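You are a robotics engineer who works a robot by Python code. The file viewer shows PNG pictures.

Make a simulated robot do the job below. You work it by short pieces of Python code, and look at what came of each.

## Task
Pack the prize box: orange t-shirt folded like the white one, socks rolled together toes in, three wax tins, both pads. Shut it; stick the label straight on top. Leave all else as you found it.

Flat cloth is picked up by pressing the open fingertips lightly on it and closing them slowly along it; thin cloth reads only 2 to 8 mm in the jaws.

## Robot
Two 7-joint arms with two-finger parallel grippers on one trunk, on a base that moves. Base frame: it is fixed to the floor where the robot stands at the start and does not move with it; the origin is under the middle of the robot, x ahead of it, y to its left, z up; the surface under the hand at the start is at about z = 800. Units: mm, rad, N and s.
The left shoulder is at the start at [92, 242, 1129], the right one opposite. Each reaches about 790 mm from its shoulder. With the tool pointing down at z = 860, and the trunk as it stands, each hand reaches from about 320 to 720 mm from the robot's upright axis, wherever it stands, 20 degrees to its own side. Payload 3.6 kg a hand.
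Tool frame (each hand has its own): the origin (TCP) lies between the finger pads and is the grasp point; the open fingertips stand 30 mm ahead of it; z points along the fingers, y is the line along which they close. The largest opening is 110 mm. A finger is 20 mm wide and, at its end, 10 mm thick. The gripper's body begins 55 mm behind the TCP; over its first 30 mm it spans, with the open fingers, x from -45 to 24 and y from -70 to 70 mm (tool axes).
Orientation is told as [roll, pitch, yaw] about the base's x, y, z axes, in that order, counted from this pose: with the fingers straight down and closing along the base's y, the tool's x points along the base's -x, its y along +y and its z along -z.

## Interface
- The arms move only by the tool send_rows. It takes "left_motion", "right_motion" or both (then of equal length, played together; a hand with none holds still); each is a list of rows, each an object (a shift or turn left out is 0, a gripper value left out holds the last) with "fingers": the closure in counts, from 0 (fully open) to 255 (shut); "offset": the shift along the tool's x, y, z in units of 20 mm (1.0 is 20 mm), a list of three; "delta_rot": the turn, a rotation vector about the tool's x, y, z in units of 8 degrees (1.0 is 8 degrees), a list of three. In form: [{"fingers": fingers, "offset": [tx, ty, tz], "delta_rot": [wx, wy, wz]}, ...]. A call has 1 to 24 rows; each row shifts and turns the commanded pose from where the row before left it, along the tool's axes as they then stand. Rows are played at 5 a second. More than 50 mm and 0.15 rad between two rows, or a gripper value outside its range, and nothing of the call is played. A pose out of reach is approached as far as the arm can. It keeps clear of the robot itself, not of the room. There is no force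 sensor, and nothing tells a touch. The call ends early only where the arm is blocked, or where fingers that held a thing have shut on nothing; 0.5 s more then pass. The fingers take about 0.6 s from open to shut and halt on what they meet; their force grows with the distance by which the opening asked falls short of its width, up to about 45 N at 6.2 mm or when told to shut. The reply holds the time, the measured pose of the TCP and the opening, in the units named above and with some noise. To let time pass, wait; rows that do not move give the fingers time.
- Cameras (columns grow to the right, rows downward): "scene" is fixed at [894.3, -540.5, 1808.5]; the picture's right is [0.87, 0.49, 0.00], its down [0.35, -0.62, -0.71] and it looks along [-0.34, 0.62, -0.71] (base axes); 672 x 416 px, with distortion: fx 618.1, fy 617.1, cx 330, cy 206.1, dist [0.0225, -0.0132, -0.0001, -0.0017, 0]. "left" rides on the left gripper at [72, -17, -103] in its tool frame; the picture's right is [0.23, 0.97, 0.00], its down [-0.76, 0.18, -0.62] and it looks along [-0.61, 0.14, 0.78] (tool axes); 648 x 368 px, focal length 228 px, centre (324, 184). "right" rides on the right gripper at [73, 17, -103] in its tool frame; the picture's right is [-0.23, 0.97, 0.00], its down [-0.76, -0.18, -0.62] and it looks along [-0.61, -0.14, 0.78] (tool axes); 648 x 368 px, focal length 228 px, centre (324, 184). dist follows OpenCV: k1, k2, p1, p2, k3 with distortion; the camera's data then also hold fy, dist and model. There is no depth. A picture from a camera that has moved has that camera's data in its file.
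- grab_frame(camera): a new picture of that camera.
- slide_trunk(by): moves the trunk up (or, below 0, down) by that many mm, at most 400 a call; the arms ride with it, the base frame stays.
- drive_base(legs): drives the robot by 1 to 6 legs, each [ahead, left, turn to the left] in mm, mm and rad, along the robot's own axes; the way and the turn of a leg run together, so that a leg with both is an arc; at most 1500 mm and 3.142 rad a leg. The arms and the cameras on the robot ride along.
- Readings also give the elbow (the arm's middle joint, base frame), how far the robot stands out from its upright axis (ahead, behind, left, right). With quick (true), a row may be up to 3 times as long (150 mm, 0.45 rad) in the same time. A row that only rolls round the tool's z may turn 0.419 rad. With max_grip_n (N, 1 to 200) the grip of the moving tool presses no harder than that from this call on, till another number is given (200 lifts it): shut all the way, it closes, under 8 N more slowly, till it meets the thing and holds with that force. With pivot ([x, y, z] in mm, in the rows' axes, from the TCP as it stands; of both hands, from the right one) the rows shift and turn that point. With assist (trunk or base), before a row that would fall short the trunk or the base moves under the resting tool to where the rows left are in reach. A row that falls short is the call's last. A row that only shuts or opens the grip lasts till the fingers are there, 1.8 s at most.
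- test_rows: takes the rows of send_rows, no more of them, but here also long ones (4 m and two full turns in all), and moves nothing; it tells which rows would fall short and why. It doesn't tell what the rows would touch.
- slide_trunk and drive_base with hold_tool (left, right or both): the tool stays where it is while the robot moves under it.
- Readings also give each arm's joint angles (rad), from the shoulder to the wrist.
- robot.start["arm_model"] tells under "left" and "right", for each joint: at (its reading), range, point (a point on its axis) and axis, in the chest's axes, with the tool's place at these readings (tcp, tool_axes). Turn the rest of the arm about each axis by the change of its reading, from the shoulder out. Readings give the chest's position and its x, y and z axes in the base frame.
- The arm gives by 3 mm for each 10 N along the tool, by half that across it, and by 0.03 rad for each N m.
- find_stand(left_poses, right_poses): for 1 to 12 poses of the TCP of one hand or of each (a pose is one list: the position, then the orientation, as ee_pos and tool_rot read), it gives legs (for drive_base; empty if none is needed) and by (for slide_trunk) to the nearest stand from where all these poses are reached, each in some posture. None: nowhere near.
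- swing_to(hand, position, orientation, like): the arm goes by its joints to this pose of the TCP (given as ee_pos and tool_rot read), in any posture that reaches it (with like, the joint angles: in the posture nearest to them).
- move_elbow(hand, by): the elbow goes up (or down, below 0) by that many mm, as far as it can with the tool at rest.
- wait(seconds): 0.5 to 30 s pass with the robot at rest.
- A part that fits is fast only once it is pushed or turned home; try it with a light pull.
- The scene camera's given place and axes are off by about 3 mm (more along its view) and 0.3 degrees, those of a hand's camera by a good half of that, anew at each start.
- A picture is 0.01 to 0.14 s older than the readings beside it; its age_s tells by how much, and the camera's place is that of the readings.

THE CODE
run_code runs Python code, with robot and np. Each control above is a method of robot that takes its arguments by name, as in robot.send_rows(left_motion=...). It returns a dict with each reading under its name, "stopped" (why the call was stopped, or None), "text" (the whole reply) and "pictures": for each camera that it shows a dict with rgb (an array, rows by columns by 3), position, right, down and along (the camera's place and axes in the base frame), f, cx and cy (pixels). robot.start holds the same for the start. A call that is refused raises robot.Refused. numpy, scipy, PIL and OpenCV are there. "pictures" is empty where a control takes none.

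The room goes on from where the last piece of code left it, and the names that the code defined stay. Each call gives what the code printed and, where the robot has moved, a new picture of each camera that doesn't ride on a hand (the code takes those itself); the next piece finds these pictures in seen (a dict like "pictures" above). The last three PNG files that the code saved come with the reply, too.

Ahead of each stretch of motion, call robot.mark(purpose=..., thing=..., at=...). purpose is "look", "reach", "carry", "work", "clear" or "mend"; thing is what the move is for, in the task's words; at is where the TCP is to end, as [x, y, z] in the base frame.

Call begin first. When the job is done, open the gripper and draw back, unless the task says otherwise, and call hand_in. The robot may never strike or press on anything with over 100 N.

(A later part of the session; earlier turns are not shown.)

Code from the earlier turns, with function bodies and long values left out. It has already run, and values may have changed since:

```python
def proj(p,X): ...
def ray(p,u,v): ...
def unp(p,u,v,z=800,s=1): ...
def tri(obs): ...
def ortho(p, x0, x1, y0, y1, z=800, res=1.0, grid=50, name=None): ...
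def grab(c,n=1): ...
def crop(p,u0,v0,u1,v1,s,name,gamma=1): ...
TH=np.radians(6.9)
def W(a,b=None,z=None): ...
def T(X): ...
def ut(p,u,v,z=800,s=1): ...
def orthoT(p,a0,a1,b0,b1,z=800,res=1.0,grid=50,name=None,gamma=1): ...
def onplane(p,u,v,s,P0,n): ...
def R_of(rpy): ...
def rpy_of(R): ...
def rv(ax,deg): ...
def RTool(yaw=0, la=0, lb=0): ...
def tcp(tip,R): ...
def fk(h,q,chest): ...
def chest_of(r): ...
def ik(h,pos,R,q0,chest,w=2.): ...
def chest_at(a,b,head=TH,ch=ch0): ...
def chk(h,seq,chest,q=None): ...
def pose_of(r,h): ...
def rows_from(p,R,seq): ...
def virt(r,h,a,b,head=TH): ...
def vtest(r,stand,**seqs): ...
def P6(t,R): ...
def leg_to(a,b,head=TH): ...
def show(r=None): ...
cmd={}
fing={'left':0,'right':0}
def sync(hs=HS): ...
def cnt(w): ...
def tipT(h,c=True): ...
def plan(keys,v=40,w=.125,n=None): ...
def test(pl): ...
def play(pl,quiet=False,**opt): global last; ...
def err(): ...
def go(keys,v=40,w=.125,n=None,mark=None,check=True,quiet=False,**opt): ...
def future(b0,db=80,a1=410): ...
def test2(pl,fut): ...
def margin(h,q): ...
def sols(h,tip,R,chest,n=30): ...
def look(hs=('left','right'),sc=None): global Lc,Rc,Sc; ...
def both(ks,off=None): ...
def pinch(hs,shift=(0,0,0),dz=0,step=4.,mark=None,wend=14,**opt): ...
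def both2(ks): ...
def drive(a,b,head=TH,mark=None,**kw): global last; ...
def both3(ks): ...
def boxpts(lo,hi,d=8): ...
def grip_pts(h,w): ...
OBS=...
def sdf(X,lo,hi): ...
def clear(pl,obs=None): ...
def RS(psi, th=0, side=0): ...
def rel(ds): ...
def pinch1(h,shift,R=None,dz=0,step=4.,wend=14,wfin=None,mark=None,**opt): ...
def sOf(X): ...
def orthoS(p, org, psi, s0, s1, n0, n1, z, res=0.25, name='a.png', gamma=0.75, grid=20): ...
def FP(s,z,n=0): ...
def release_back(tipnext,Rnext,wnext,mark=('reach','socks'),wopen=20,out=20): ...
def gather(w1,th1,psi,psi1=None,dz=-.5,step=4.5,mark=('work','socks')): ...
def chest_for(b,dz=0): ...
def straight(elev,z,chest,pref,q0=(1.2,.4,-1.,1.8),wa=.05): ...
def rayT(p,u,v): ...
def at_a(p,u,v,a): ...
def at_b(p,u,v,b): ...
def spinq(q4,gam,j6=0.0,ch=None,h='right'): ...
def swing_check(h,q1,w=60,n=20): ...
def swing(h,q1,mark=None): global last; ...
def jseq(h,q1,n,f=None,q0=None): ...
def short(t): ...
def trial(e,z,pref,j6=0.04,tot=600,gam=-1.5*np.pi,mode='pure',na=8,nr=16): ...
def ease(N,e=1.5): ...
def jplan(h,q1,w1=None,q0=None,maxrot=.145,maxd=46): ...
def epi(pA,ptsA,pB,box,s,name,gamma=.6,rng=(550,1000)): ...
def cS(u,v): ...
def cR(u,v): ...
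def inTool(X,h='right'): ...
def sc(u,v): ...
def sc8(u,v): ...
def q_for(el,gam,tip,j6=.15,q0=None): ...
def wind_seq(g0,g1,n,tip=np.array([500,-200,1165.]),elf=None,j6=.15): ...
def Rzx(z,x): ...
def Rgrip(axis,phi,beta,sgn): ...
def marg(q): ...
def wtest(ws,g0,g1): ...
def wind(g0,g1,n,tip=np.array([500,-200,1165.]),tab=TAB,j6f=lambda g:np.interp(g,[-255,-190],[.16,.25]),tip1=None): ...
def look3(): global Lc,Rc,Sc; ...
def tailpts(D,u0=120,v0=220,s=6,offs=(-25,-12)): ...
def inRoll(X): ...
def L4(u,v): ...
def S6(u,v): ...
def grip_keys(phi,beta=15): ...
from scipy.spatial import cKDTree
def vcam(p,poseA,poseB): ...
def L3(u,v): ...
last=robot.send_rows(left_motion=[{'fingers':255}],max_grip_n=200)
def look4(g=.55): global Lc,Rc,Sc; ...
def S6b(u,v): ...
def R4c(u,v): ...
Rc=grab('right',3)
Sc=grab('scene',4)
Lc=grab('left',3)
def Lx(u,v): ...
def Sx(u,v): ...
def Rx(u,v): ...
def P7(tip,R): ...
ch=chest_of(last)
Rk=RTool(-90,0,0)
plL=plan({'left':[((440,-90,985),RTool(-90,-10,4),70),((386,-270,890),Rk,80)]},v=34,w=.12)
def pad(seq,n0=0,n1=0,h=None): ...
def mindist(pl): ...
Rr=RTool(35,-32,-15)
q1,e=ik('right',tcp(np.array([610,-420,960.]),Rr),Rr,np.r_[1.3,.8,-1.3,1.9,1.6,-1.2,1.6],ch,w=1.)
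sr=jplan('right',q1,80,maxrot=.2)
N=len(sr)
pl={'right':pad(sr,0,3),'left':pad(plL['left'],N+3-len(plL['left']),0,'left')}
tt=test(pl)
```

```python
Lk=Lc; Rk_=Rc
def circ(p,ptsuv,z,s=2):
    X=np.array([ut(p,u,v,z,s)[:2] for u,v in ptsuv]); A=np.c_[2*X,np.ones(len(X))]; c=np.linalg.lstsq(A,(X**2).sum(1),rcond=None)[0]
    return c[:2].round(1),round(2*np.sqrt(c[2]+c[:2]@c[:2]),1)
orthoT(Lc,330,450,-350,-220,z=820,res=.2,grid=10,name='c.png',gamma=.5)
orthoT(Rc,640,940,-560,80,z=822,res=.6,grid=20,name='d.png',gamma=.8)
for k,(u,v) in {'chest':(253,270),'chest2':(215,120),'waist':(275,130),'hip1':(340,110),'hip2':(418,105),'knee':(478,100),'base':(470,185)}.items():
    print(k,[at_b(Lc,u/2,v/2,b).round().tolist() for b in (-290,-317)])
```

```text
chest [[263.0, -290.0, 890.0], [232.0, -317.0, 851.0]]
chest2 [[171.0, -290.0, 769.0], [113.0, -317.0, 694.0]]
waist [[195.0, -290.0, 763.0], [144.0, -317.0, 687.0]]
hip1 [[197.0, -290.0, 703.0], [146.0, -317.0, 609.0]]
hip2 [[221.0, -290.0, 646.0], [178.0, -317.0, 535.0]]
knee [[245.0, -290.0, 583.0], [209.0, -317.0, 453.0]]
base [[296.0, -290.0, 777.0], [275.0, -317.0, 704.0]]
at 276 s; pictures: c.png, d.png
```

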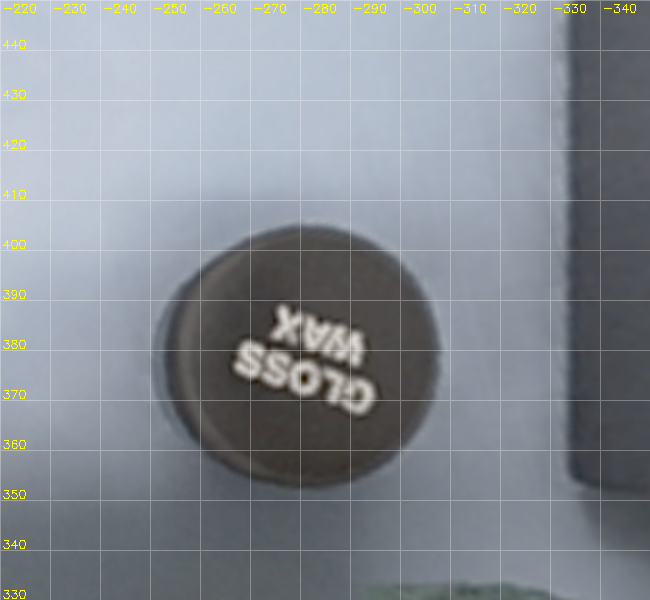

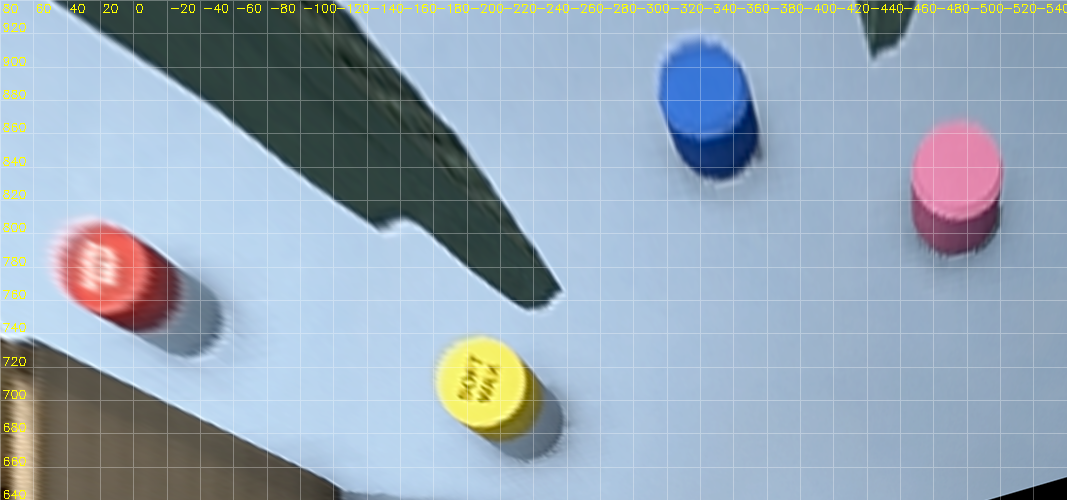

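```python
def grip(h,N,mark=None):
    global last
    if mark: robot.mark(purpose=mark[0],thing=mark[1],at=[round(float(x),1) for x in cmd[h][0]])
    last=robot.send_rows(**{h+'_motion':[{'fingers':255}]},max_grip_n=N); fing[h]=255
    return last[h+'_width']
pl=plan({'left':[((379.5,-281,850),Rk,76),((379.5,-282,803),Rk,70)]},v=[22,18])
clear(pl); pl['left'].append((pl['left'][-1][0],Rk,255))
robot.mark(purpose='reach',thing='wax tin (black)',at=[round(float(x),1) for x in pl['left'][-1][0]])
play(pl,max_grip_n=20)
w=last['left_width']
if 46<w<60:
    pl=plan({'left':[((383,-270,865),Rk),((402,-150,915),Rk),((417,10,905),Rk),((418,33,850),Rk),((418,33,807.5),Rk)]},v=[26,40,40,26,16])
    clear(pl); print(short(test(pl)))
    robot.mark(purpose='carry',thing='wax tin (black)',at=[round(float(x),1) for x in pl['left'][-1][0]])
    play(pl); look(['left'])
```

```text
clear left {'fing-ktin': (-1, 6), 'fing-table': (3, 6), 'body-disp': (22, 6)}
rows 8
stopped: None t 279.2
left tipT [ 379.4 -281.6  802.7] zT [-0.005, 0.003, -1.0] yT [1.0, 0.0, -0.0] w 52.0 q [1.17, 0.35, -1.39, 2.14, 1.91, -2.3, 0.94] elb [380.8   1.1 965.2]
right tipT [ 610.7 -420.8  959.8] zT [0.526, 0.222, -0.821] yT [-0.49, 0.87, -0.08] w 78.5 q [1.88, 0.68, -1.68, 1.98, 1.51, -1.35, 1.26] elb [ 385.3 -736.8 1158. ]
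base [  36.2 -316.8] -0.43 chest [ 108.3 -321.3 1135. ] [-248.0, 515.0]
 err left [-0.1  0.4 -0.3] [0.003, 0.005, 0.002]
 err right [ 0.7 -0.8 -0.2] [0.003, 0.004, -0.0]
 clear left {'fing-ktin': (-9, 0), 'fing-floor': (5, 16), 'fing-table': (8, 16), 'body-front': (19, 16)}
OK
rows 17
stopped: None t 282.9
left tipT [417.4  33.8 807.1] zT [-0.004, -0.0, -1.0] yT [1.0, 0.0, -0.0] w 52.0 q [0.75, 1.32, -0.82, 2.19, 1.82, -1.8, -0.22] elb [ 196.7  217.8 1060. ]
right tipT [ 610.7 -420.6  959.8] zT [0.527, 0.221, -0.821] yT [-0.49, 0.87, -0.08] w 78.5 q [1.88, 0.68, -1.68, 1.98, 1.51, -1.35, 1.26] elb [ 385.5 -736.7 1159. ]
base [  36.2 -316.8] -0.43 chest [ 108.1 -321.1 1135.2] [-248.0, 515.0]
 err left [-0.6  0.8 -0.4] [-0.0, 0.004, 0.002]
 err right [ 0.7 -0.6 -0.2] [0.003, 0.004, -0.002]
at 283 s; pictures: scene, L.png
```

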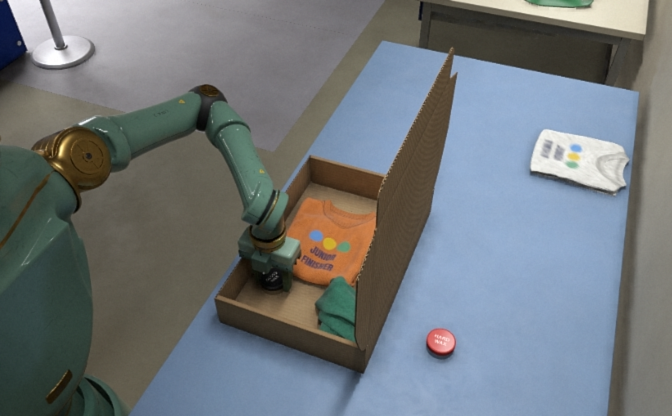

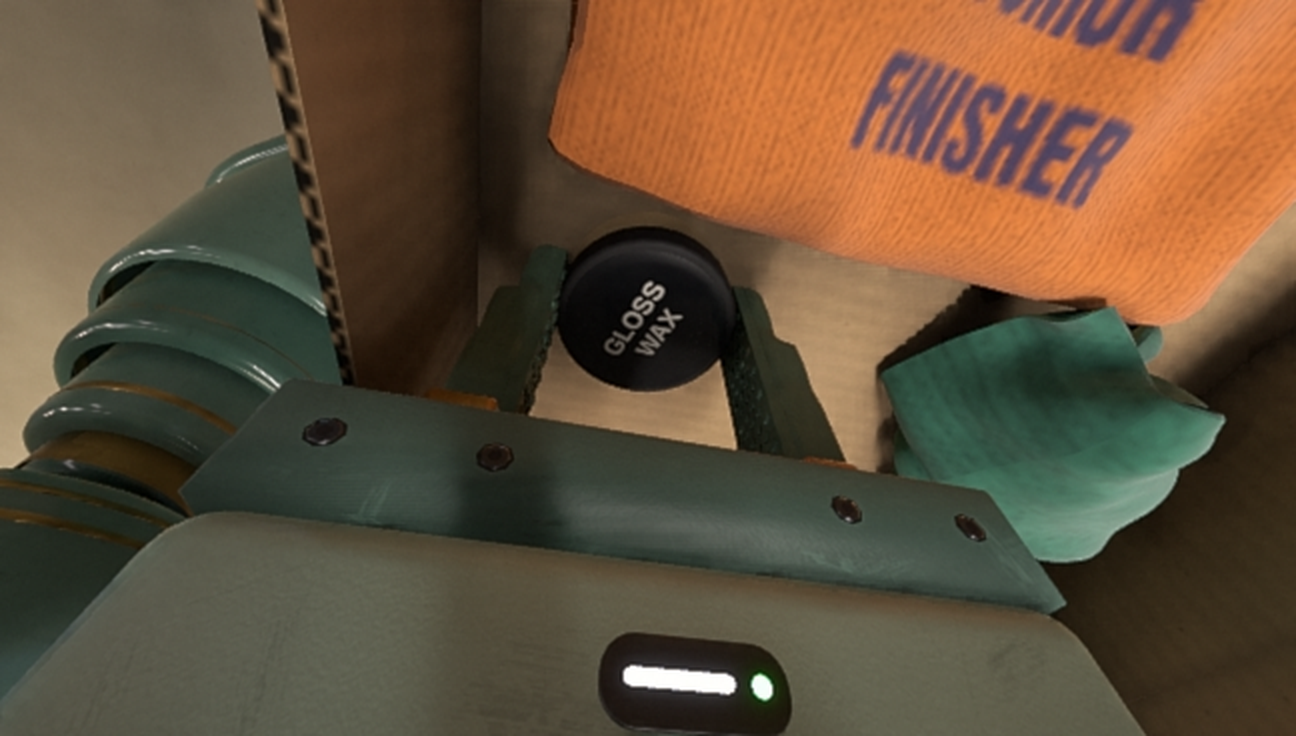

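```python
Lbox1=Lc
def chest_at(a,b,head):
    x,y,hd=last['robot x, y, heading']; c,C=chest_of(last); M=rv([0,0,1],np.degrees(TH+np.radians(head)-hd))
    return W([a,b,0])+M@(c-np.array([x,y,0])),M@C
def arm_clear(h,q,chest,obs):
    P_,R_,pts=fk(h,q,chest); res=[]
    for (A,B,r) in ((pts[1],pts[3],55),(pts[3],pts[5],48),(pts[5],P_-100*R_[:,2],45)):
        X=T(A+np.outer(np.linspace(0,1,15),B-A)); res.append(round(min(sdf(X,lo_,hi_).min() for lo_,hi_ in obs)-r))
    return res
P_,R_,pts=fk('right',np.array(last['right_joint angles']),chest_of(last)); print([round(np.linalg.norm(pts[i]-pts[j])) for i,j in ((1,3),(3,5))],T(pts[1]).round(),round(np.linalg.norm(pts[5]-P_)))
def Rlean(az,lean,under=True):
    """tool pointing toward azimuth az, leaning `lean` from vertical, closing level; camera underneath or on top"""
    d=np.array([np.cos(np.radians(az)),np.sin(np.radians(az)),0]); z=d*np.sin(np.radians(lean))+np.array([0,0,-1.])*np.cos(np.radians(lean))
    return Rzx(z,(-d if under else d)+np.array([0,0,-1. if under else 1.])*1e-3)
qR=np.array(last['right_joint angles'])
for a,b,hd in ((85,-215,30),(85,-215,40),(95,-260,40),(95,-170,40),(100,-215,45),(100,-140,45)):
    chx=chest_at(a,b,hd); out=[]
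    for az,lean in ((90,45),(80,45),(90,55),(80,55)):
        R_=Rlean(az,lean); q,e=ik('right',tcp(np.array([779,18,808.]),R_),R_,np.r_[1.5,.7,-1.6,1.2,1.5,-1.,1.],chx,w=.5)
        out.append((round(e),round(q[3],2),arm_clear('right',q,chx,[OBS['lid']])[1]))
    print((a,b,hd),out)
```

```text
[313, 289] [ 126. -563. 1131.] 190
(85, -215, 30) [(0, np.float64(0.82), 29), (0, np.float64(1.02), 18), (0, np.float64(0.82), 42), (0, np.float64(1.06), 28)]
(85, -215, 40) [(0, np.float64(1.14), 41), (0, np.float64(1.29), 26), (0, np.float64(1.14), 51), (0, np.float64(1.31), 33)]
(95, -260, 40) [(0, np.float64(1.06), 44), (0, np.float64(1.22), 29), (0, np.float64(1.07), 55), (0, np.float64(1.25), 35)]
(95, -170, 40) [(0, np.float64(1.31), 42), (0, np.float64(1.45), 27), (0, np.float64(1.29), 53), (0, np.float64(1.45), 33)]
(100, -215, 45) [(0, np.float64(1.34), 49), (0, np.float64(1.47), 31), (0, np.float64(1.33), 58), (0, np.float64(1.48), 37)]
(100, -140, 45) [(0, np.float64(1.47), 44), (0, np.float64(1.6), 27), (0, np.float64(1.44), 53), (0, np.float64(1.59), 34)]
at 283 s; pictures: none, as the robot has not moved
```

```python
t0=tipT('left')
ok=go({'left':[(t0,None,60),(t0+[0,0,40],None,60),((425,70,965),RTool(-90,-8,0),60)]},v=[10,22,34],mark=('clear','wax tin (black)'),quiet=True)
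for k in ('ktin',): OBS[k]=([391,6,800],[445,60,826])
drive(82,-232,TH+np.radians(38),mark=('reach','wax tin (yellow)',cmd['right'][0]),hold_tool='right')
print(last['text'][:200])
look(['right'])
```

```text
stopped: None t 289.3
left tipT [290.1 225.8 965.1] zT [0.127, 0.047, -0.991] yT [0.92, 0.36, 0.14] w 60.2 q [1.02, 1.57, -0.63, 2.26, 2.26, -1.98, -0.22] elb [ -16.2  282.1 1136. ]
right tipT [ 610.  -419.3  959.5] zT [0.53, 0.224, -0.818] yT [-0.49, 0.87, -0.08] w 78.5 q [1.9, 1.49, -1.67, 2.46, 1.51, -1.46, 1.31] elb [ 396.9 -741.1 1136. ]
base [  65.6 -277.5] 20.95 chest [ 134.7 -252.4 1135.4] [-249.0, 515.0]
time: 289.3
left_ee_pos: [257.2, 257.2, 994.8]
left_tool_rot: [0.136, -0.002, -1.084]
left_width: 60.2
left_joint angles: [1.025, 1.567, -0.632, 2.26, 2.255, -1.976, -0.225]
left_elbow: [-50.0, 278.1,
at 289 s; pictures: scene, R.png
```

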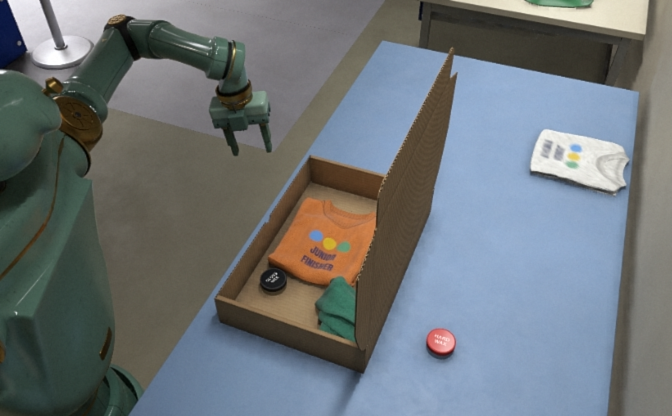

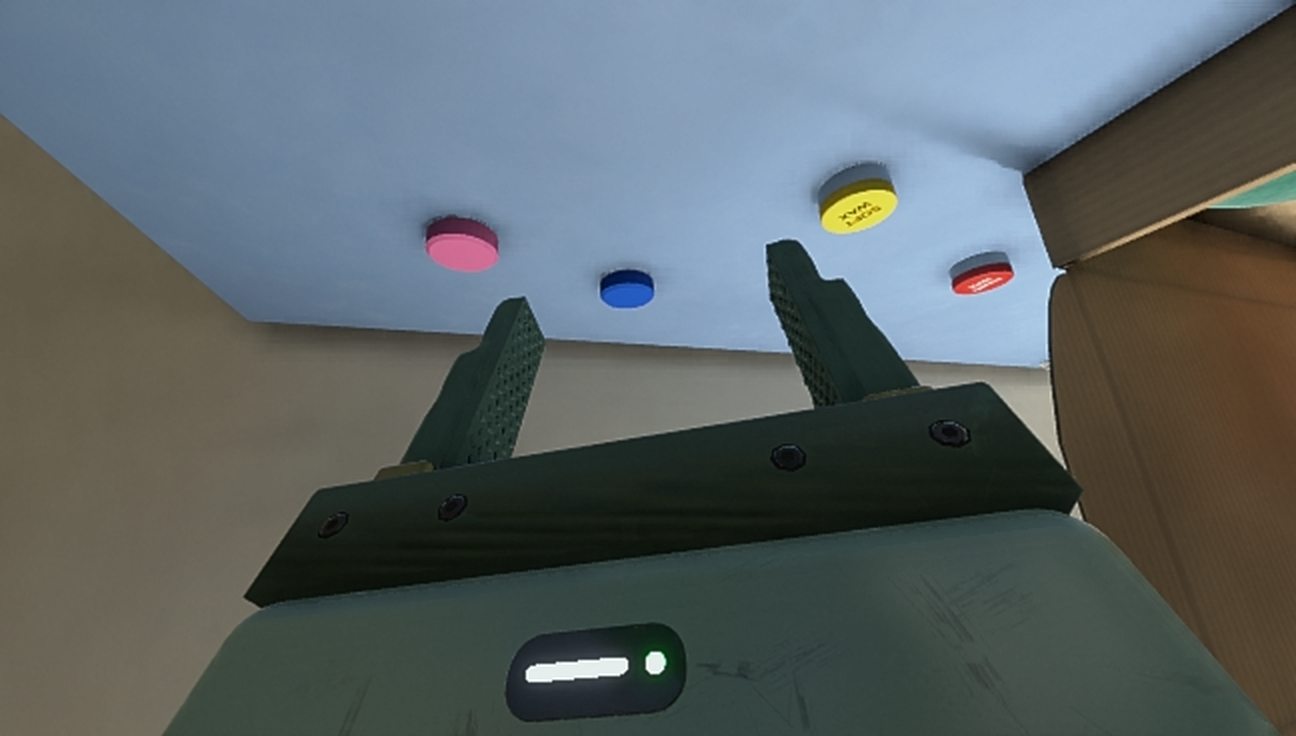

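```python
print([l for l in last['text'].split('\n') if 'short' in l or 'keep' in l or 'end' in l])
Ry=Rlean(80,8)
OBS.pop('ytin',None)
pl=plan({'right':[((704,-222,880),Ry,76)]},v=32,w=.13); print(len(pl['right']),short(test(pl))); clear(pl)
robot.mark(purpose='reach',thing='wax tin (yellow)',at=[round(float(x),1) for x in pl['right'][-1][0]])
play(pl); look(['right'])
orthoT(Rc,650,770,-270,-150,z=823,res=.2,grid=10,name='c.png',gamma=.8)
orthoT(Rc,720,840,-40,80,z=823,res=.2,grid=10,name='d.png',gamma=.8)
```

```text
['cut short: leg 1']
10 OK
 clear right {}
rows 10
stopped: None t 291.7
left tipT [290.1 226.  965. ] zT [0.127, 0.047, -0.991] yT [0.92, 0.36, 0.14] w 60.2 q [1.02, 1.57, -0.63, 2.26, 2.26, -1.98, -0.22] elb [ -16.2  282.1 1136. ]
right tipT [ 703.5 -222.3  880.1] zT [0.025, 0.133, -0.991] yT [-0.98, 0.17, -0.0] w 75.5 q [1.74, 0.55, -1.64, 1.32, 2.09, -1.62, 0.22] elb [ 550.2 -499.4 1123. ]
base [  65.6 -277.5] 20.95 chest [ 134.5 -252.2 1135.4] [-249.0, 515.0]
 err left [ 0.   0.2 -0.1] [0.0, 0.0, 0.0]
 err right [-0.5 -0.3  0.1] [-0.004, -0.001, 0.001]
at 292 s; pictures: scene, R.png, c.png, d.png
```

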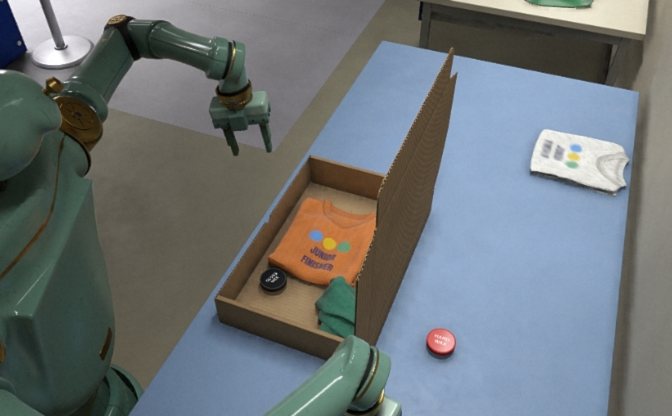

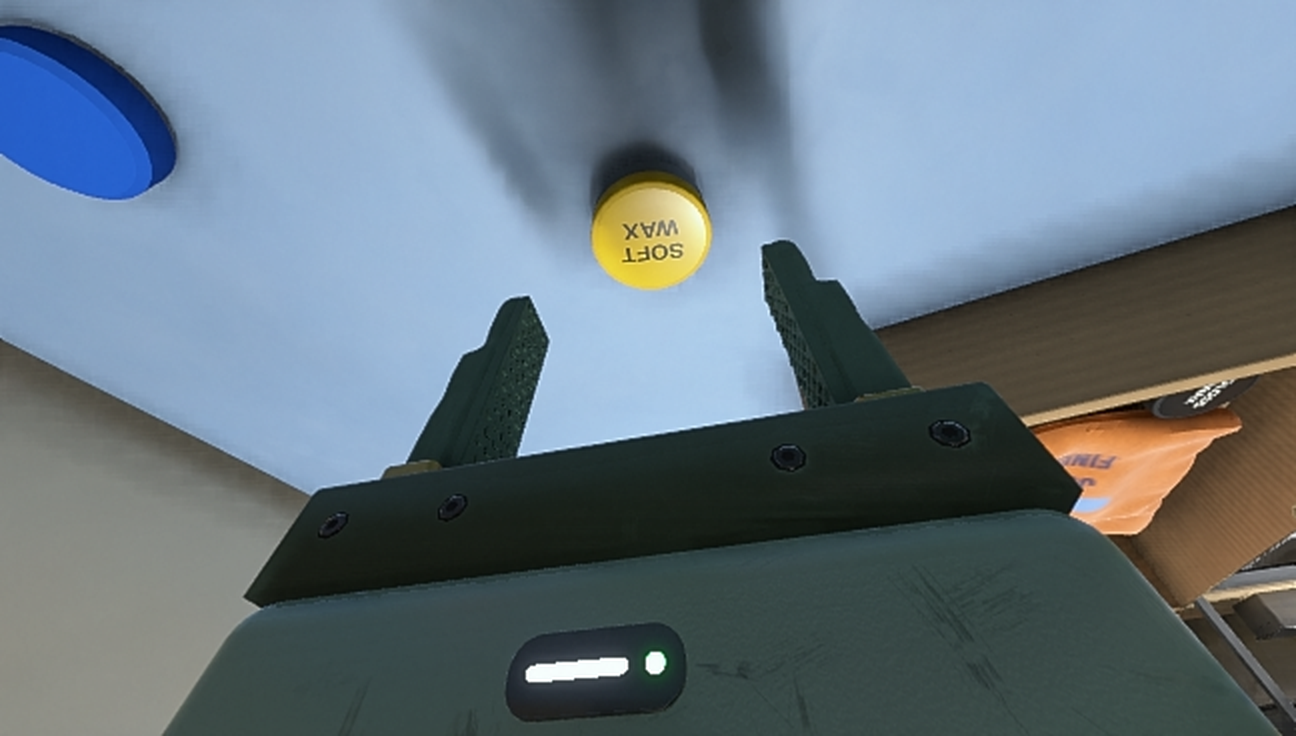

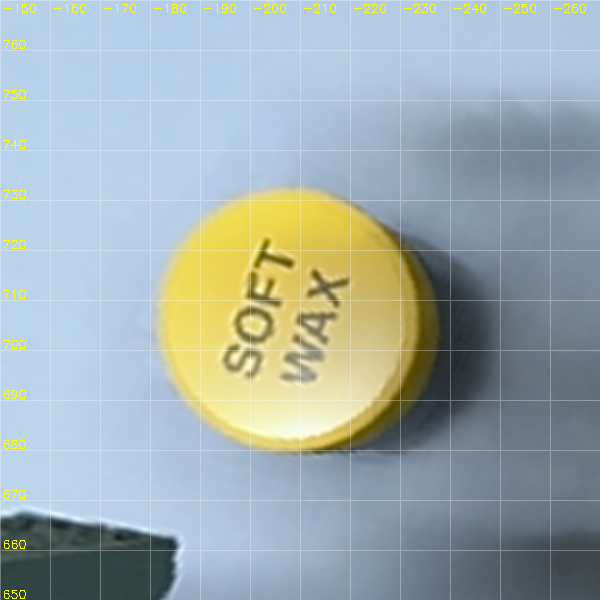

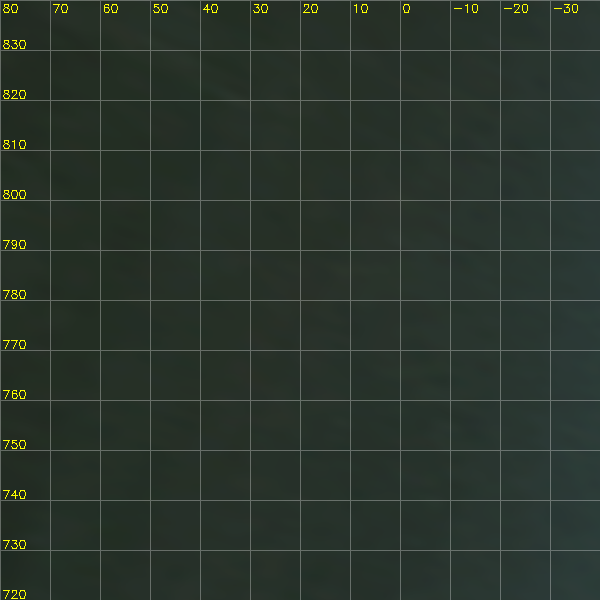

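```python
pl=plan({'right':[((706,-206.5,807.5),Ry,70)]},v=20); clear(pl); pl['right'].append((pl['right'][-1][0],Ry,255))
robot.mark(purpose='reach',thing='wax tin (yellow)',at=[round(float(x),1) for x in pl['right'][-1][0]])
play(pl,max_grip_n=20)
if 46<last['right_width']<60:
    Ry2=Rlean(73,8)
    pl=plan({'right':[((700,-215,850),Ry),((590,-235,905),Ry2),((455,-185,920),Ry2)]},v=[24,40,40]); clear(pl); print(short(test(pl)))
    robot.mark(purpose='carry',thing='wax tin (yellow)',at=[round(float(x),1) for x in tcp(np.array([422,-27,811.]),Rlean(90,8))])
    play(pl,quiet=True)
    drive(84,-228,TH+np.radians(38))
    look(['right'])
    orthoT(Rc,350,660,-100,120,z=823,res=.35,grid=20,name='c.png',gamma=.7)
```

```text
clear right {'fing-table': (6, 5)}
rows 7
stopped: None t 294.7
left tipT [290.  226.1 965. ] zT [0.127, 0.047, -0.991] yT [0.92, 0.36, 0.14] w 60.2 q [1.03, 1.57, -0.63, 2.26, 2.26, -1.98, -0.22] elb [ -16.2  283.  1136. ]
right tipT [ 705.5 -206.6  807.2] zT [0.021, 0.138, -0.99] yT [-0.98, 0.17, 0.0] w 51.7 q [1.62, 0.47, -1.67, 1.2, 1.97, -1.47, 0.12] elb [ 547.6 -476.3 1084.9]
base [  65.6 -277.5] 20.95 chest [ 134.4 -252.3 1134.7] [-249.0, 515.0]
 err left [-0.1  0.3 -0.1] [0.0, 0.0, 0.0]
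 err right [-0.5 -0.1 -0.3] [0.001, 0.003, 0.001]
 clear right {'fing-table': (17, 0)}
OK
stopped: None t 299.0
left tipT [149.9 319.  964.6] zT [0.109, 0.081, -0.991] yT [0.78, 0.61, 0.14] w 60.2 q [1.02, 1.57, -0.63, 2.26, 2.25, -1.97, -0.23] elb [-159.   283.4 1137. ]
right tipT [428.2 -25.7 919.8] zT [-0.002, 0.14, -0.99] yT [-1.0, -0.0, 0.0] w 51.7 q [1.99, 0.48, -1.77, 2.18, 2.02, -1.52, 1.23] elb [ 602.5 -282.4 1190. ]
base [  85.9 -226.4] 37.91 chest [ 141.7 -183.5 1136.1] [-249.0, 514.0]
at 299 s; pictures: scene, R.png, c.png
```

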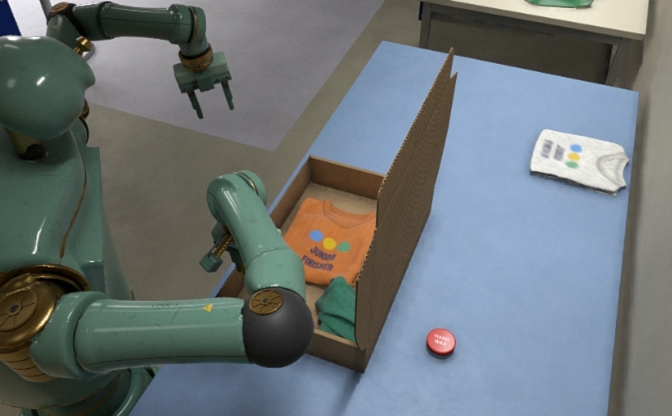

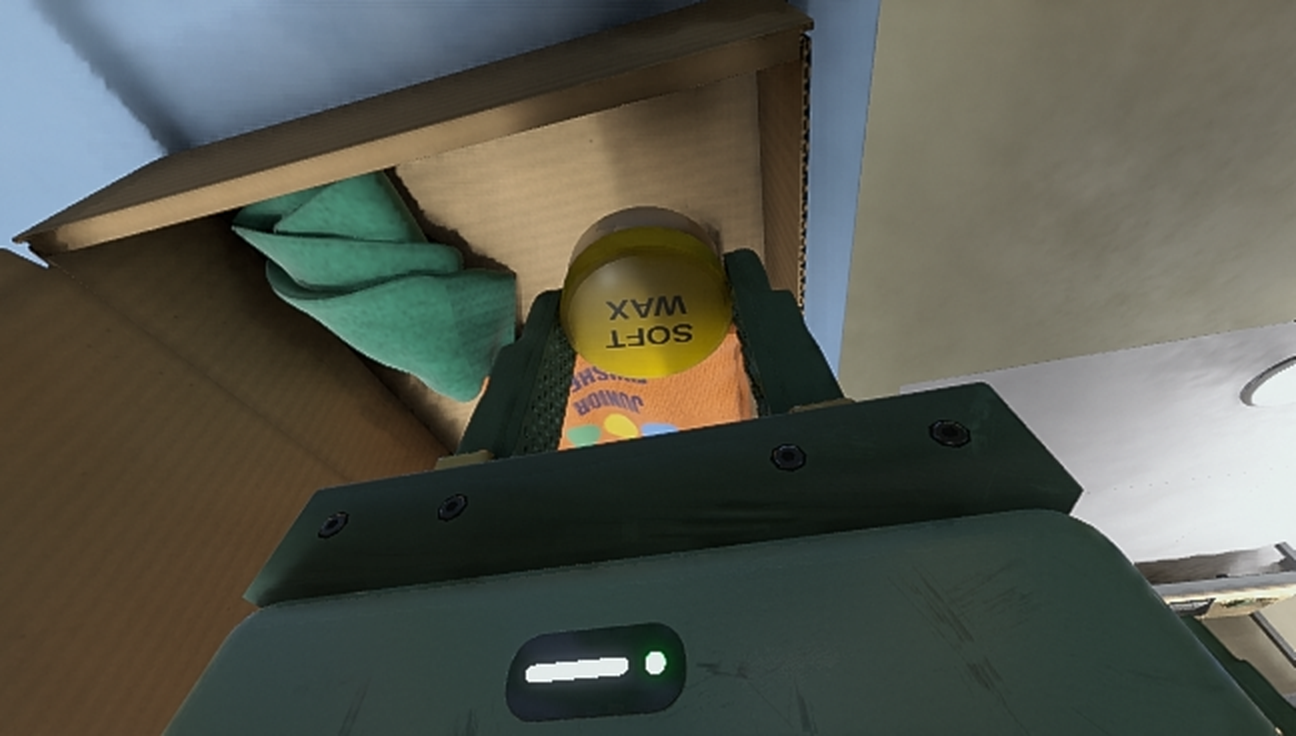

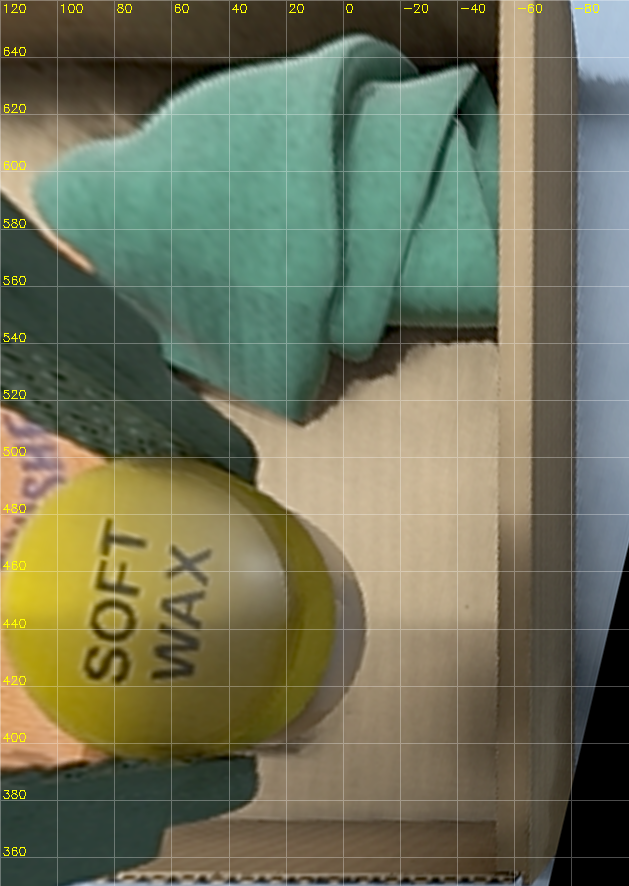

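```python
Rbox1=Rc
for k,(u,v,z) in {'front top a':(805,60,875),'front top b':(802,290,875),'front floor':(758,90,803),'front floor2':(763,250,803),'rwall in1':(400,165,875),'rwall in2':(790,63,875),'rwall out':(400,132,875),'rw back in':(50,250,875)}.items(): print(k,ut(Rc,u,v,z,2).round(1))
print('black (scene)',ut(Sc,273,278,825).round(), ut(seen['scene'],273,278,825).round())
```

```text
front top a [366.9 -67.5 875. ]
front top b [366.5  23.6 875. ]
front floor [368.7 -39.6 803. ]
front floor2 [370.4  47.3 803. ]
rwall in1 [507.  -68.5 875. ]
rwall in2 [371.5 -67.8 875. ]
rwall out [500.4 -78.2 875. ]
rw back in [658.8 -71.6 875. ]
black (scene) [423.  30. 825.] [423.  30. 825.]
at 299 s; pictures: none, as the robot has not moved
```

```python
ch=chest_of(last)
Rp=Rlean(90,8)
ok=go({'right':[((421,-25,860),Rp),((421,-24.5,811),Rp)]},v=[24,16],mark=('carry','wax tin (yellow)'))
OBS['ytin']=([394,-53,800],[448,1,826])
qR=np.array(last['right_joint angles'])
for az,lean in ((90,25),(90,30),(90,35),(100,30),(90,40)):
    R_=Rlean(az,lean); out=[]
    for q0 in (np.r_[1.5,.7,-1.6,1.2,1.5,-1.,0.],np.r_[1.9,.7,-1.9,1.2,1.9,-1.,0.]):
        q,e=ik('right',tcp(np.array([779,20,809.]),R_),R_,q0,ch,w=.5); out.append((round(e),round(q[3],2),T(fk('right',q,ch)[2][3]).round().tolist(),arm_clear('right',q,ch,[OBS['lid']])))
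    print(az,lean,out)
look(['right'])
```

```text
rows 8
stopped: None t 301.0
left tipT [150.1 318.6 964.9] zT [0.108, 0.082, -0.991] yT [0.78, 0.61, 0.14] w 60.2 q [1.02, 1.57, -0.63, 2.26, 2.25, -1.97, -0.23] elb [-159.   283.4 1137. ]
right tipT [421.2 -25.3 811. ] zT [0.002, 0.14, -0.99] yT [-1.0, -0.0, -0.0] w 51.7 q [1.74, 0.43, -1.9, 2.12, 1.66, -1.43, 1.26] elb [ 602.6 -265.3 1113. ]
base [  85.9 -226.4] 37.91 chest [ 141.9 -184.1 1136.1] [-249.0, 514.0]
 err left [ 0.2 -0.4  0.3] [0.001, 0.001, -0.0]
 err right [ 0.2 -0.8 -0. ] [0.0, -0.002, 0.001]
90 25 [(0, np.float64(0.87), [601.0, -297.0, 1054.0], [104, 1, 74]), (0, np.float64(0.87), [606.0, -294.0, 1082.0], [100, 2, 74])]
90 30 [(0, np.float64(0.93), [603.0, -315.0, 1047.0], [121, 12, 74]), (0, np.float64(0.93), [609.0, -312.0, 1075.0], [117, 13, 74])]
90 35 [(0, np.float64(0.97), [602.0, -330.0, 1038.0], [136, 21, 74]), (0, np.float64(0.97), [609.0, -328.0, 1067.0], [132, 23, 74])]
100 30 [(0, np.float64(0.75), [597.0, -292.0, 1044.0], [101, 11, 85]), (0, np.float64(0.75), [603.0, -292.0, 1066.0], [99, 12, 85])]
90 40 [(0, np.float64(1.01), [600.0, -343.0, 1028.0], [149, 30, 74]), (0, np.float64(1.01), [608.0, -341.0, 1057.0], [146, 32, 74])]
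at 301 s; pictures: scene, R.png
```

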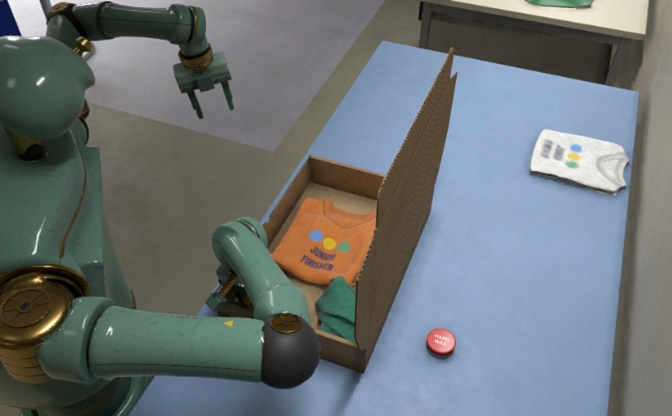

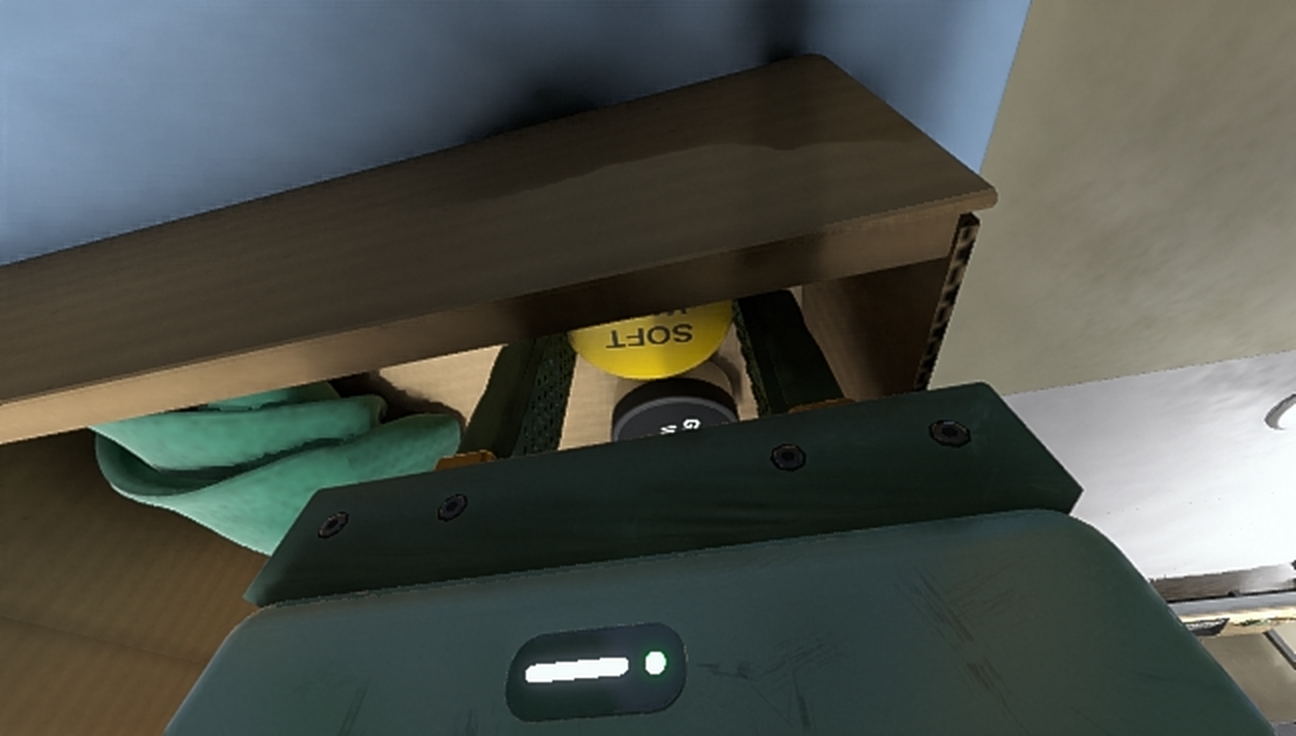

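```python
def path_arm(pl,h='right',obs=None,step=1):
    q=np.array(last[h+'_joint angles']); chx=chest_of(last); res=[]
    for i,(p,R_,f) in enumerate(pl[h]):
        if i%step and i!=len(pl[h])-1: continue
        q,e=ik(h,p,R_,q,chx,w=2.); res.append(min(arm_clear(h,q,chx,obs or [OBS['lid']])))
    return res
t0=tipT('right'); Rred=Rlean(90,34)
keys=[(t0,None,60),(t0+[0,-6,50],None,62),((455,-95,915),Rlean(85,12),70),((600,-265,925),Rlean(72,22),78),((765,-200,895),Rlean(85,34),80),((782,-35,872),Rred,80)]
pl=plan({'right':keys},v=[10,24,36,44,44,36]); print(len(pl['right']),short(test(pl))); clear(pl); print(path_arm(pl))
```

```text
25 ('10', 'joint 4 at its end (1 is at the shoulder)', '11.0', '0.017')
 clear right {'fing-front': (6, 4), 'fing-rwall': (19, 6), 'fing-ktin': (21, 1), 'fing-floor': (7, 0), 'fing-ytin': (-12, 0), 'fing-table': (10, 0), 'body-front': (18, 0), 'body-rwall': (22, 0)}
[67, 67, 68, 68, 69, 72, 85, 104, 120, 123, 106, 113, 132, 134, 126, 118, 117, 119, 113, 99, 85, 76, 75, 67, 59]
at 301 s; pictures: scene
```

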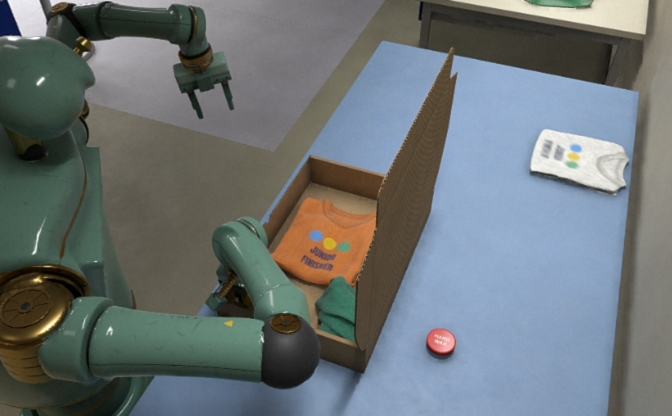

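```python
keys=[(t0,None,60),(t0+[0,-6,50],None,60),((470,-50,915),Rlean(90,6),64),((570,-160,915),Rlean(92,5),72),((670,-215,905),Rlean(92,14),78),((768,-160,890),Rlean(90,30),80),((782,-35,872),Rred,80)]
pl=plan({'right':keys},v=[10,24,36,44,44,42,36]); tt=short(test(pl)); print(len(pl['right']),tt); clear(pl); print(path_arm(pl))
if tt=='OK':
    robot.mark(purpose='reach',thing='wax tin (red)',at=[round(float(x),1) for x in pl['right'][-1][0]])
    play(pl); look(['right'])
    orthoT(Rc,720,840,-40,80,z=823,res=.2,grid=10,name='d.png',gamma=.8)
```

```text
21 OK
 clear right {'fing-front': (7, 3), 'fing-ktin': (21, 0), 'fing-floor': (7, 0), 'fing-ytin': (-12, 0), 'fing-table': (10, 0), 'body-front': (18, 0), 'body-rwall': (22, 0), 'body-lid': (6, 10)}
[67, 67, 68, 68, 70, 73, 73, 71, 70, 58, 36, 29, 47, 63, 79, 90, 84, 77, 75, 68, 59]
rows 21
stopped: None t 305.9
left tipT [150.2 318.6 964.9] zT [0.108, 0.082, -0.991] yT [0.78, 0.61, 0.14] w 60.2 q [1.02, 1.57, -0.63, 2.26, 2.25, -1.97, -0.23] elb [-159.   283.4 1137. ]
right tipT [781.8 -35.3 872.1] zT [-0.0, 0.557, -0.83] yT [-1.0, -0.0, -0.0] w 79.9 q [1.65, 0.84, -1.63, 1.23, 2.18, -1.06, -0.38] elb [ 615.4 -390.9 1103. ]
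base [  85.9 -226.4] 37.91 chest [ 142.  -184.4 1136.5] [-249.0, 514.0]
 err left [ 0.3 -0.4  0.3] [0.001, 0.001, -0.0]
 err right [-0.2 -0.3  0.1] [-0.002, -0.002, 0.003]
at 306 s; pictures: scene, R.png, d.png
```

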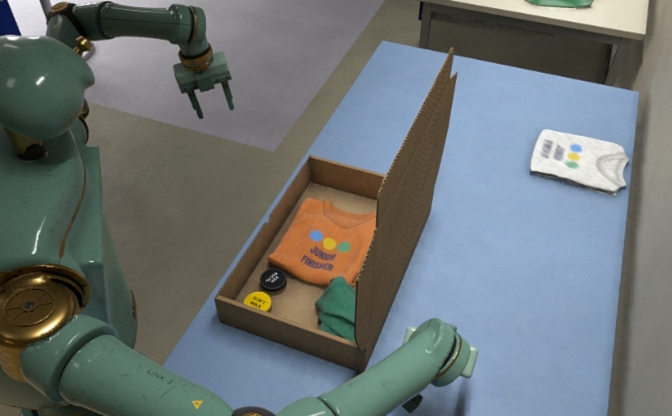

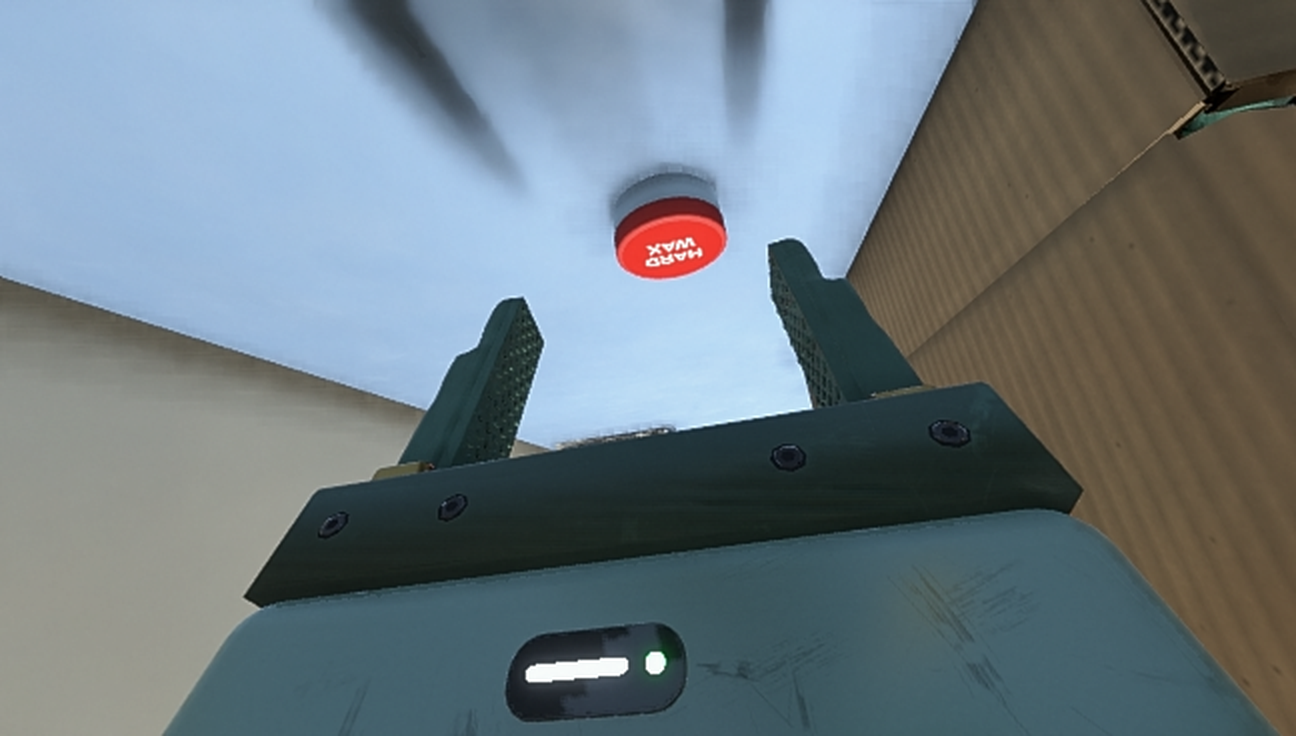

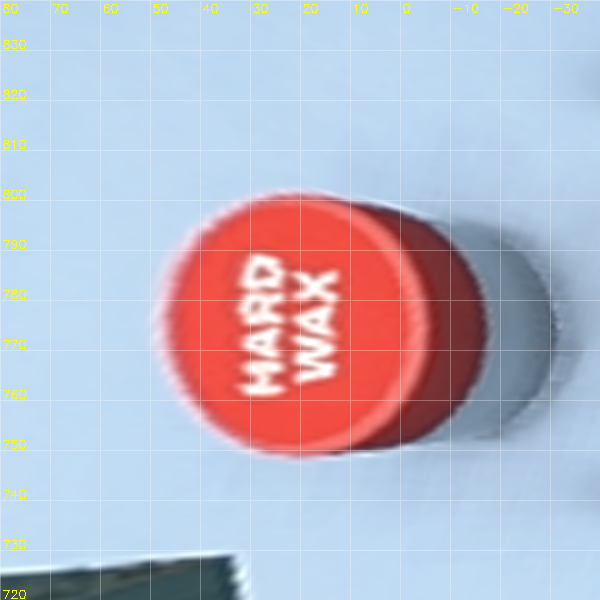

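```python
Rred=Rlean(90,34)
pl=plan({'right':[((775,23.5,810),Rred,70)]},v=20); clear(pl); print(path_arm(pl),short(test(pl))); pl['right'].append((pl['right'][-1][0],Rred,255))
robot.mark(purpose='reach',thing='wax tin (red)',at=[round(float(x),1) for x in pl['right'][-1][0]])
play(pl,max_grip_n=20)
crop(grab('scene',2),300,240,520,416,5,'c.png',.8)
Rpl=Rlean(90,27)
keys=[((779,0,845),Rred),((778,-150,880),Rlean(90,30)),((685,-232,905),Rlean(92,14)),((560,-180,915),Rlean(92,6)),((490,-40,915),Rlean(90,14)),((488,22,860),Rpl)]
pl=plan({'right':keys},v=[24,40,44,44,40,28]); print(len(pl['right']),short(test(pl))); clear(pl); print(path_arm(pl))
pl2={'right':[(tcp(np.array([488,37,814.]),Rpl),Rpl,cnt(60))]}; clear(pl2)
```

```text
clear right {'fing-table': (4, 6)}
[57, 50, 43, 36, 28, 20, 18] OK
rows 8
stopped: None t 309.2
left tipT [150.2 318.6 964.9] zT [0.108, 0.082, -0.991] yT [0.78, 0.61, 0.14] w 60.2 q [1.02, 1.57, -0.63, 2.26, 2.25, -1.97, -0.23] elb [-159.   283.4 1137. ]
right tipT [774.3  23.3 810.4] zT [-0.004, 0.555, -0.832] yT [-1.0, -0.0, 0.0] w 52.0 q [1.54, 0.61, -1.63, 0.98, 2.17, -0.97, -0.47] elb [ 609.5 -324.5 1069. ]
base [  85.9 -226.4] 37.91 chest [ 142.2 -184.2 1136. ] [-249.0, 514.0]
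 err left [ 0.3 -0.4  0.3] [0.001, 0.001, -0.0]
 err right [-0.7 -0.2  0.4] [-0.005, 0.002, 0.005]
21 OK
 clear right {'fing-socks': (14, 20), 'fing-table': (15, 0)}
[22, 30, 39, 56, 74, 82, 95, 94, 85, 71, 54, 50, 59, 73, 81, 78, 72, 69, 67, 68, 70]
 clear right {'fing-ktin': (3, 0), 'fing-floor': (6, 0), 'fing-socks': (-22, 0), 'fing-ytin': (17, 0), 'fing-table': (9, 0), 'body-rwall': (14, 0), 'body-socks': (24, 0)}
at 309 s; pictures: scene, c.png
```

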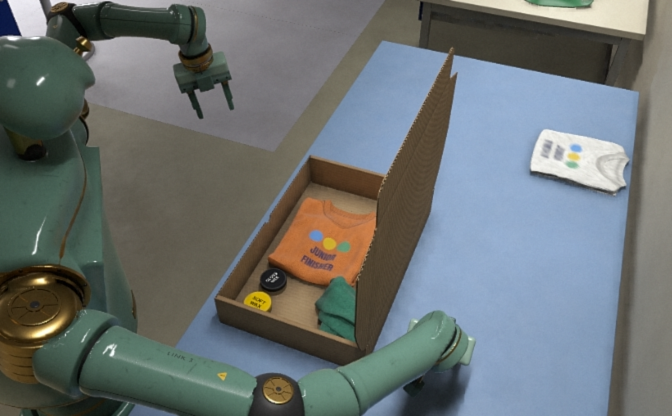

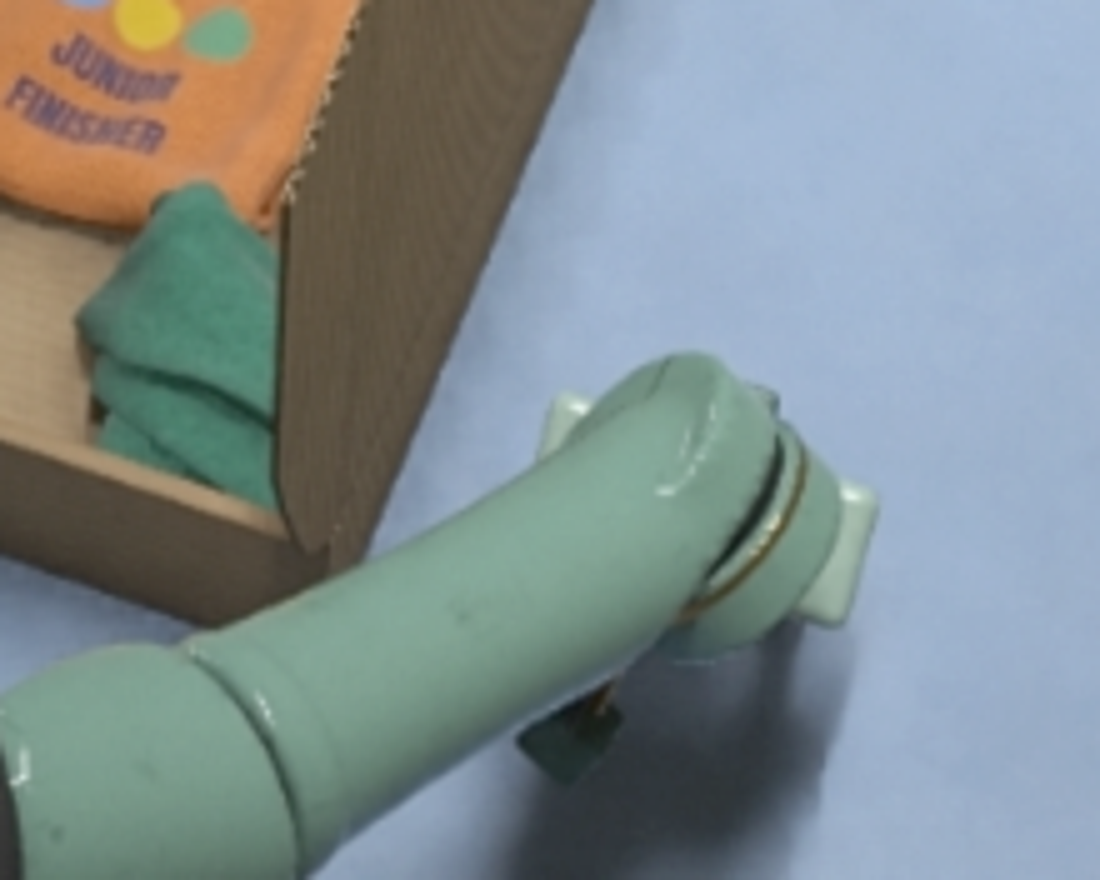

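```python
robot.mark(purpose='carry',thing='wax tin (red)',at=[round(float(x),1) for x in tcp(np.array([486,38,816.]),Rpl)])
play(pl); look(['right'])
Sc=grab('scene',3); crop(Sc,210,220,390,390,6,'c.png',0.65)
```

```text
rows 21
stopped: None t 313.8
left tipT [150.2 318.6 965. ] zT [0.108, 0.082, -0.991] yT [0.78, 0.61, 0.14] w 60.2 q [1.02, 1.57, -0.63, 2.26, 2.26, -1.98, -0.22] elb [-159.1  283.1 1135.9]
right tipT [487.5  21.  860.3] zT [-0.001, 0.454, -0.891] yT [-1.0, -0.0, -0.0] w 52.0 q [1.65, 0.66, -1.7, 2.12, 1.45, -1.25, 1.0] elb [ 615.2 -335.3 1096.1]
base [  85.9 -226.4] 37.91 chest [ 142.3 -184.2 1135.1] [-249.0, 514.0]
 err left [ 0.3 -0.4  0.4] [0.001, 0.001, -0.0]
 err right [-0.5 -1.   0.3] [-0.0, -0.0, 0.002]
at 314 s; pictures: scene, R.png, c.png
```

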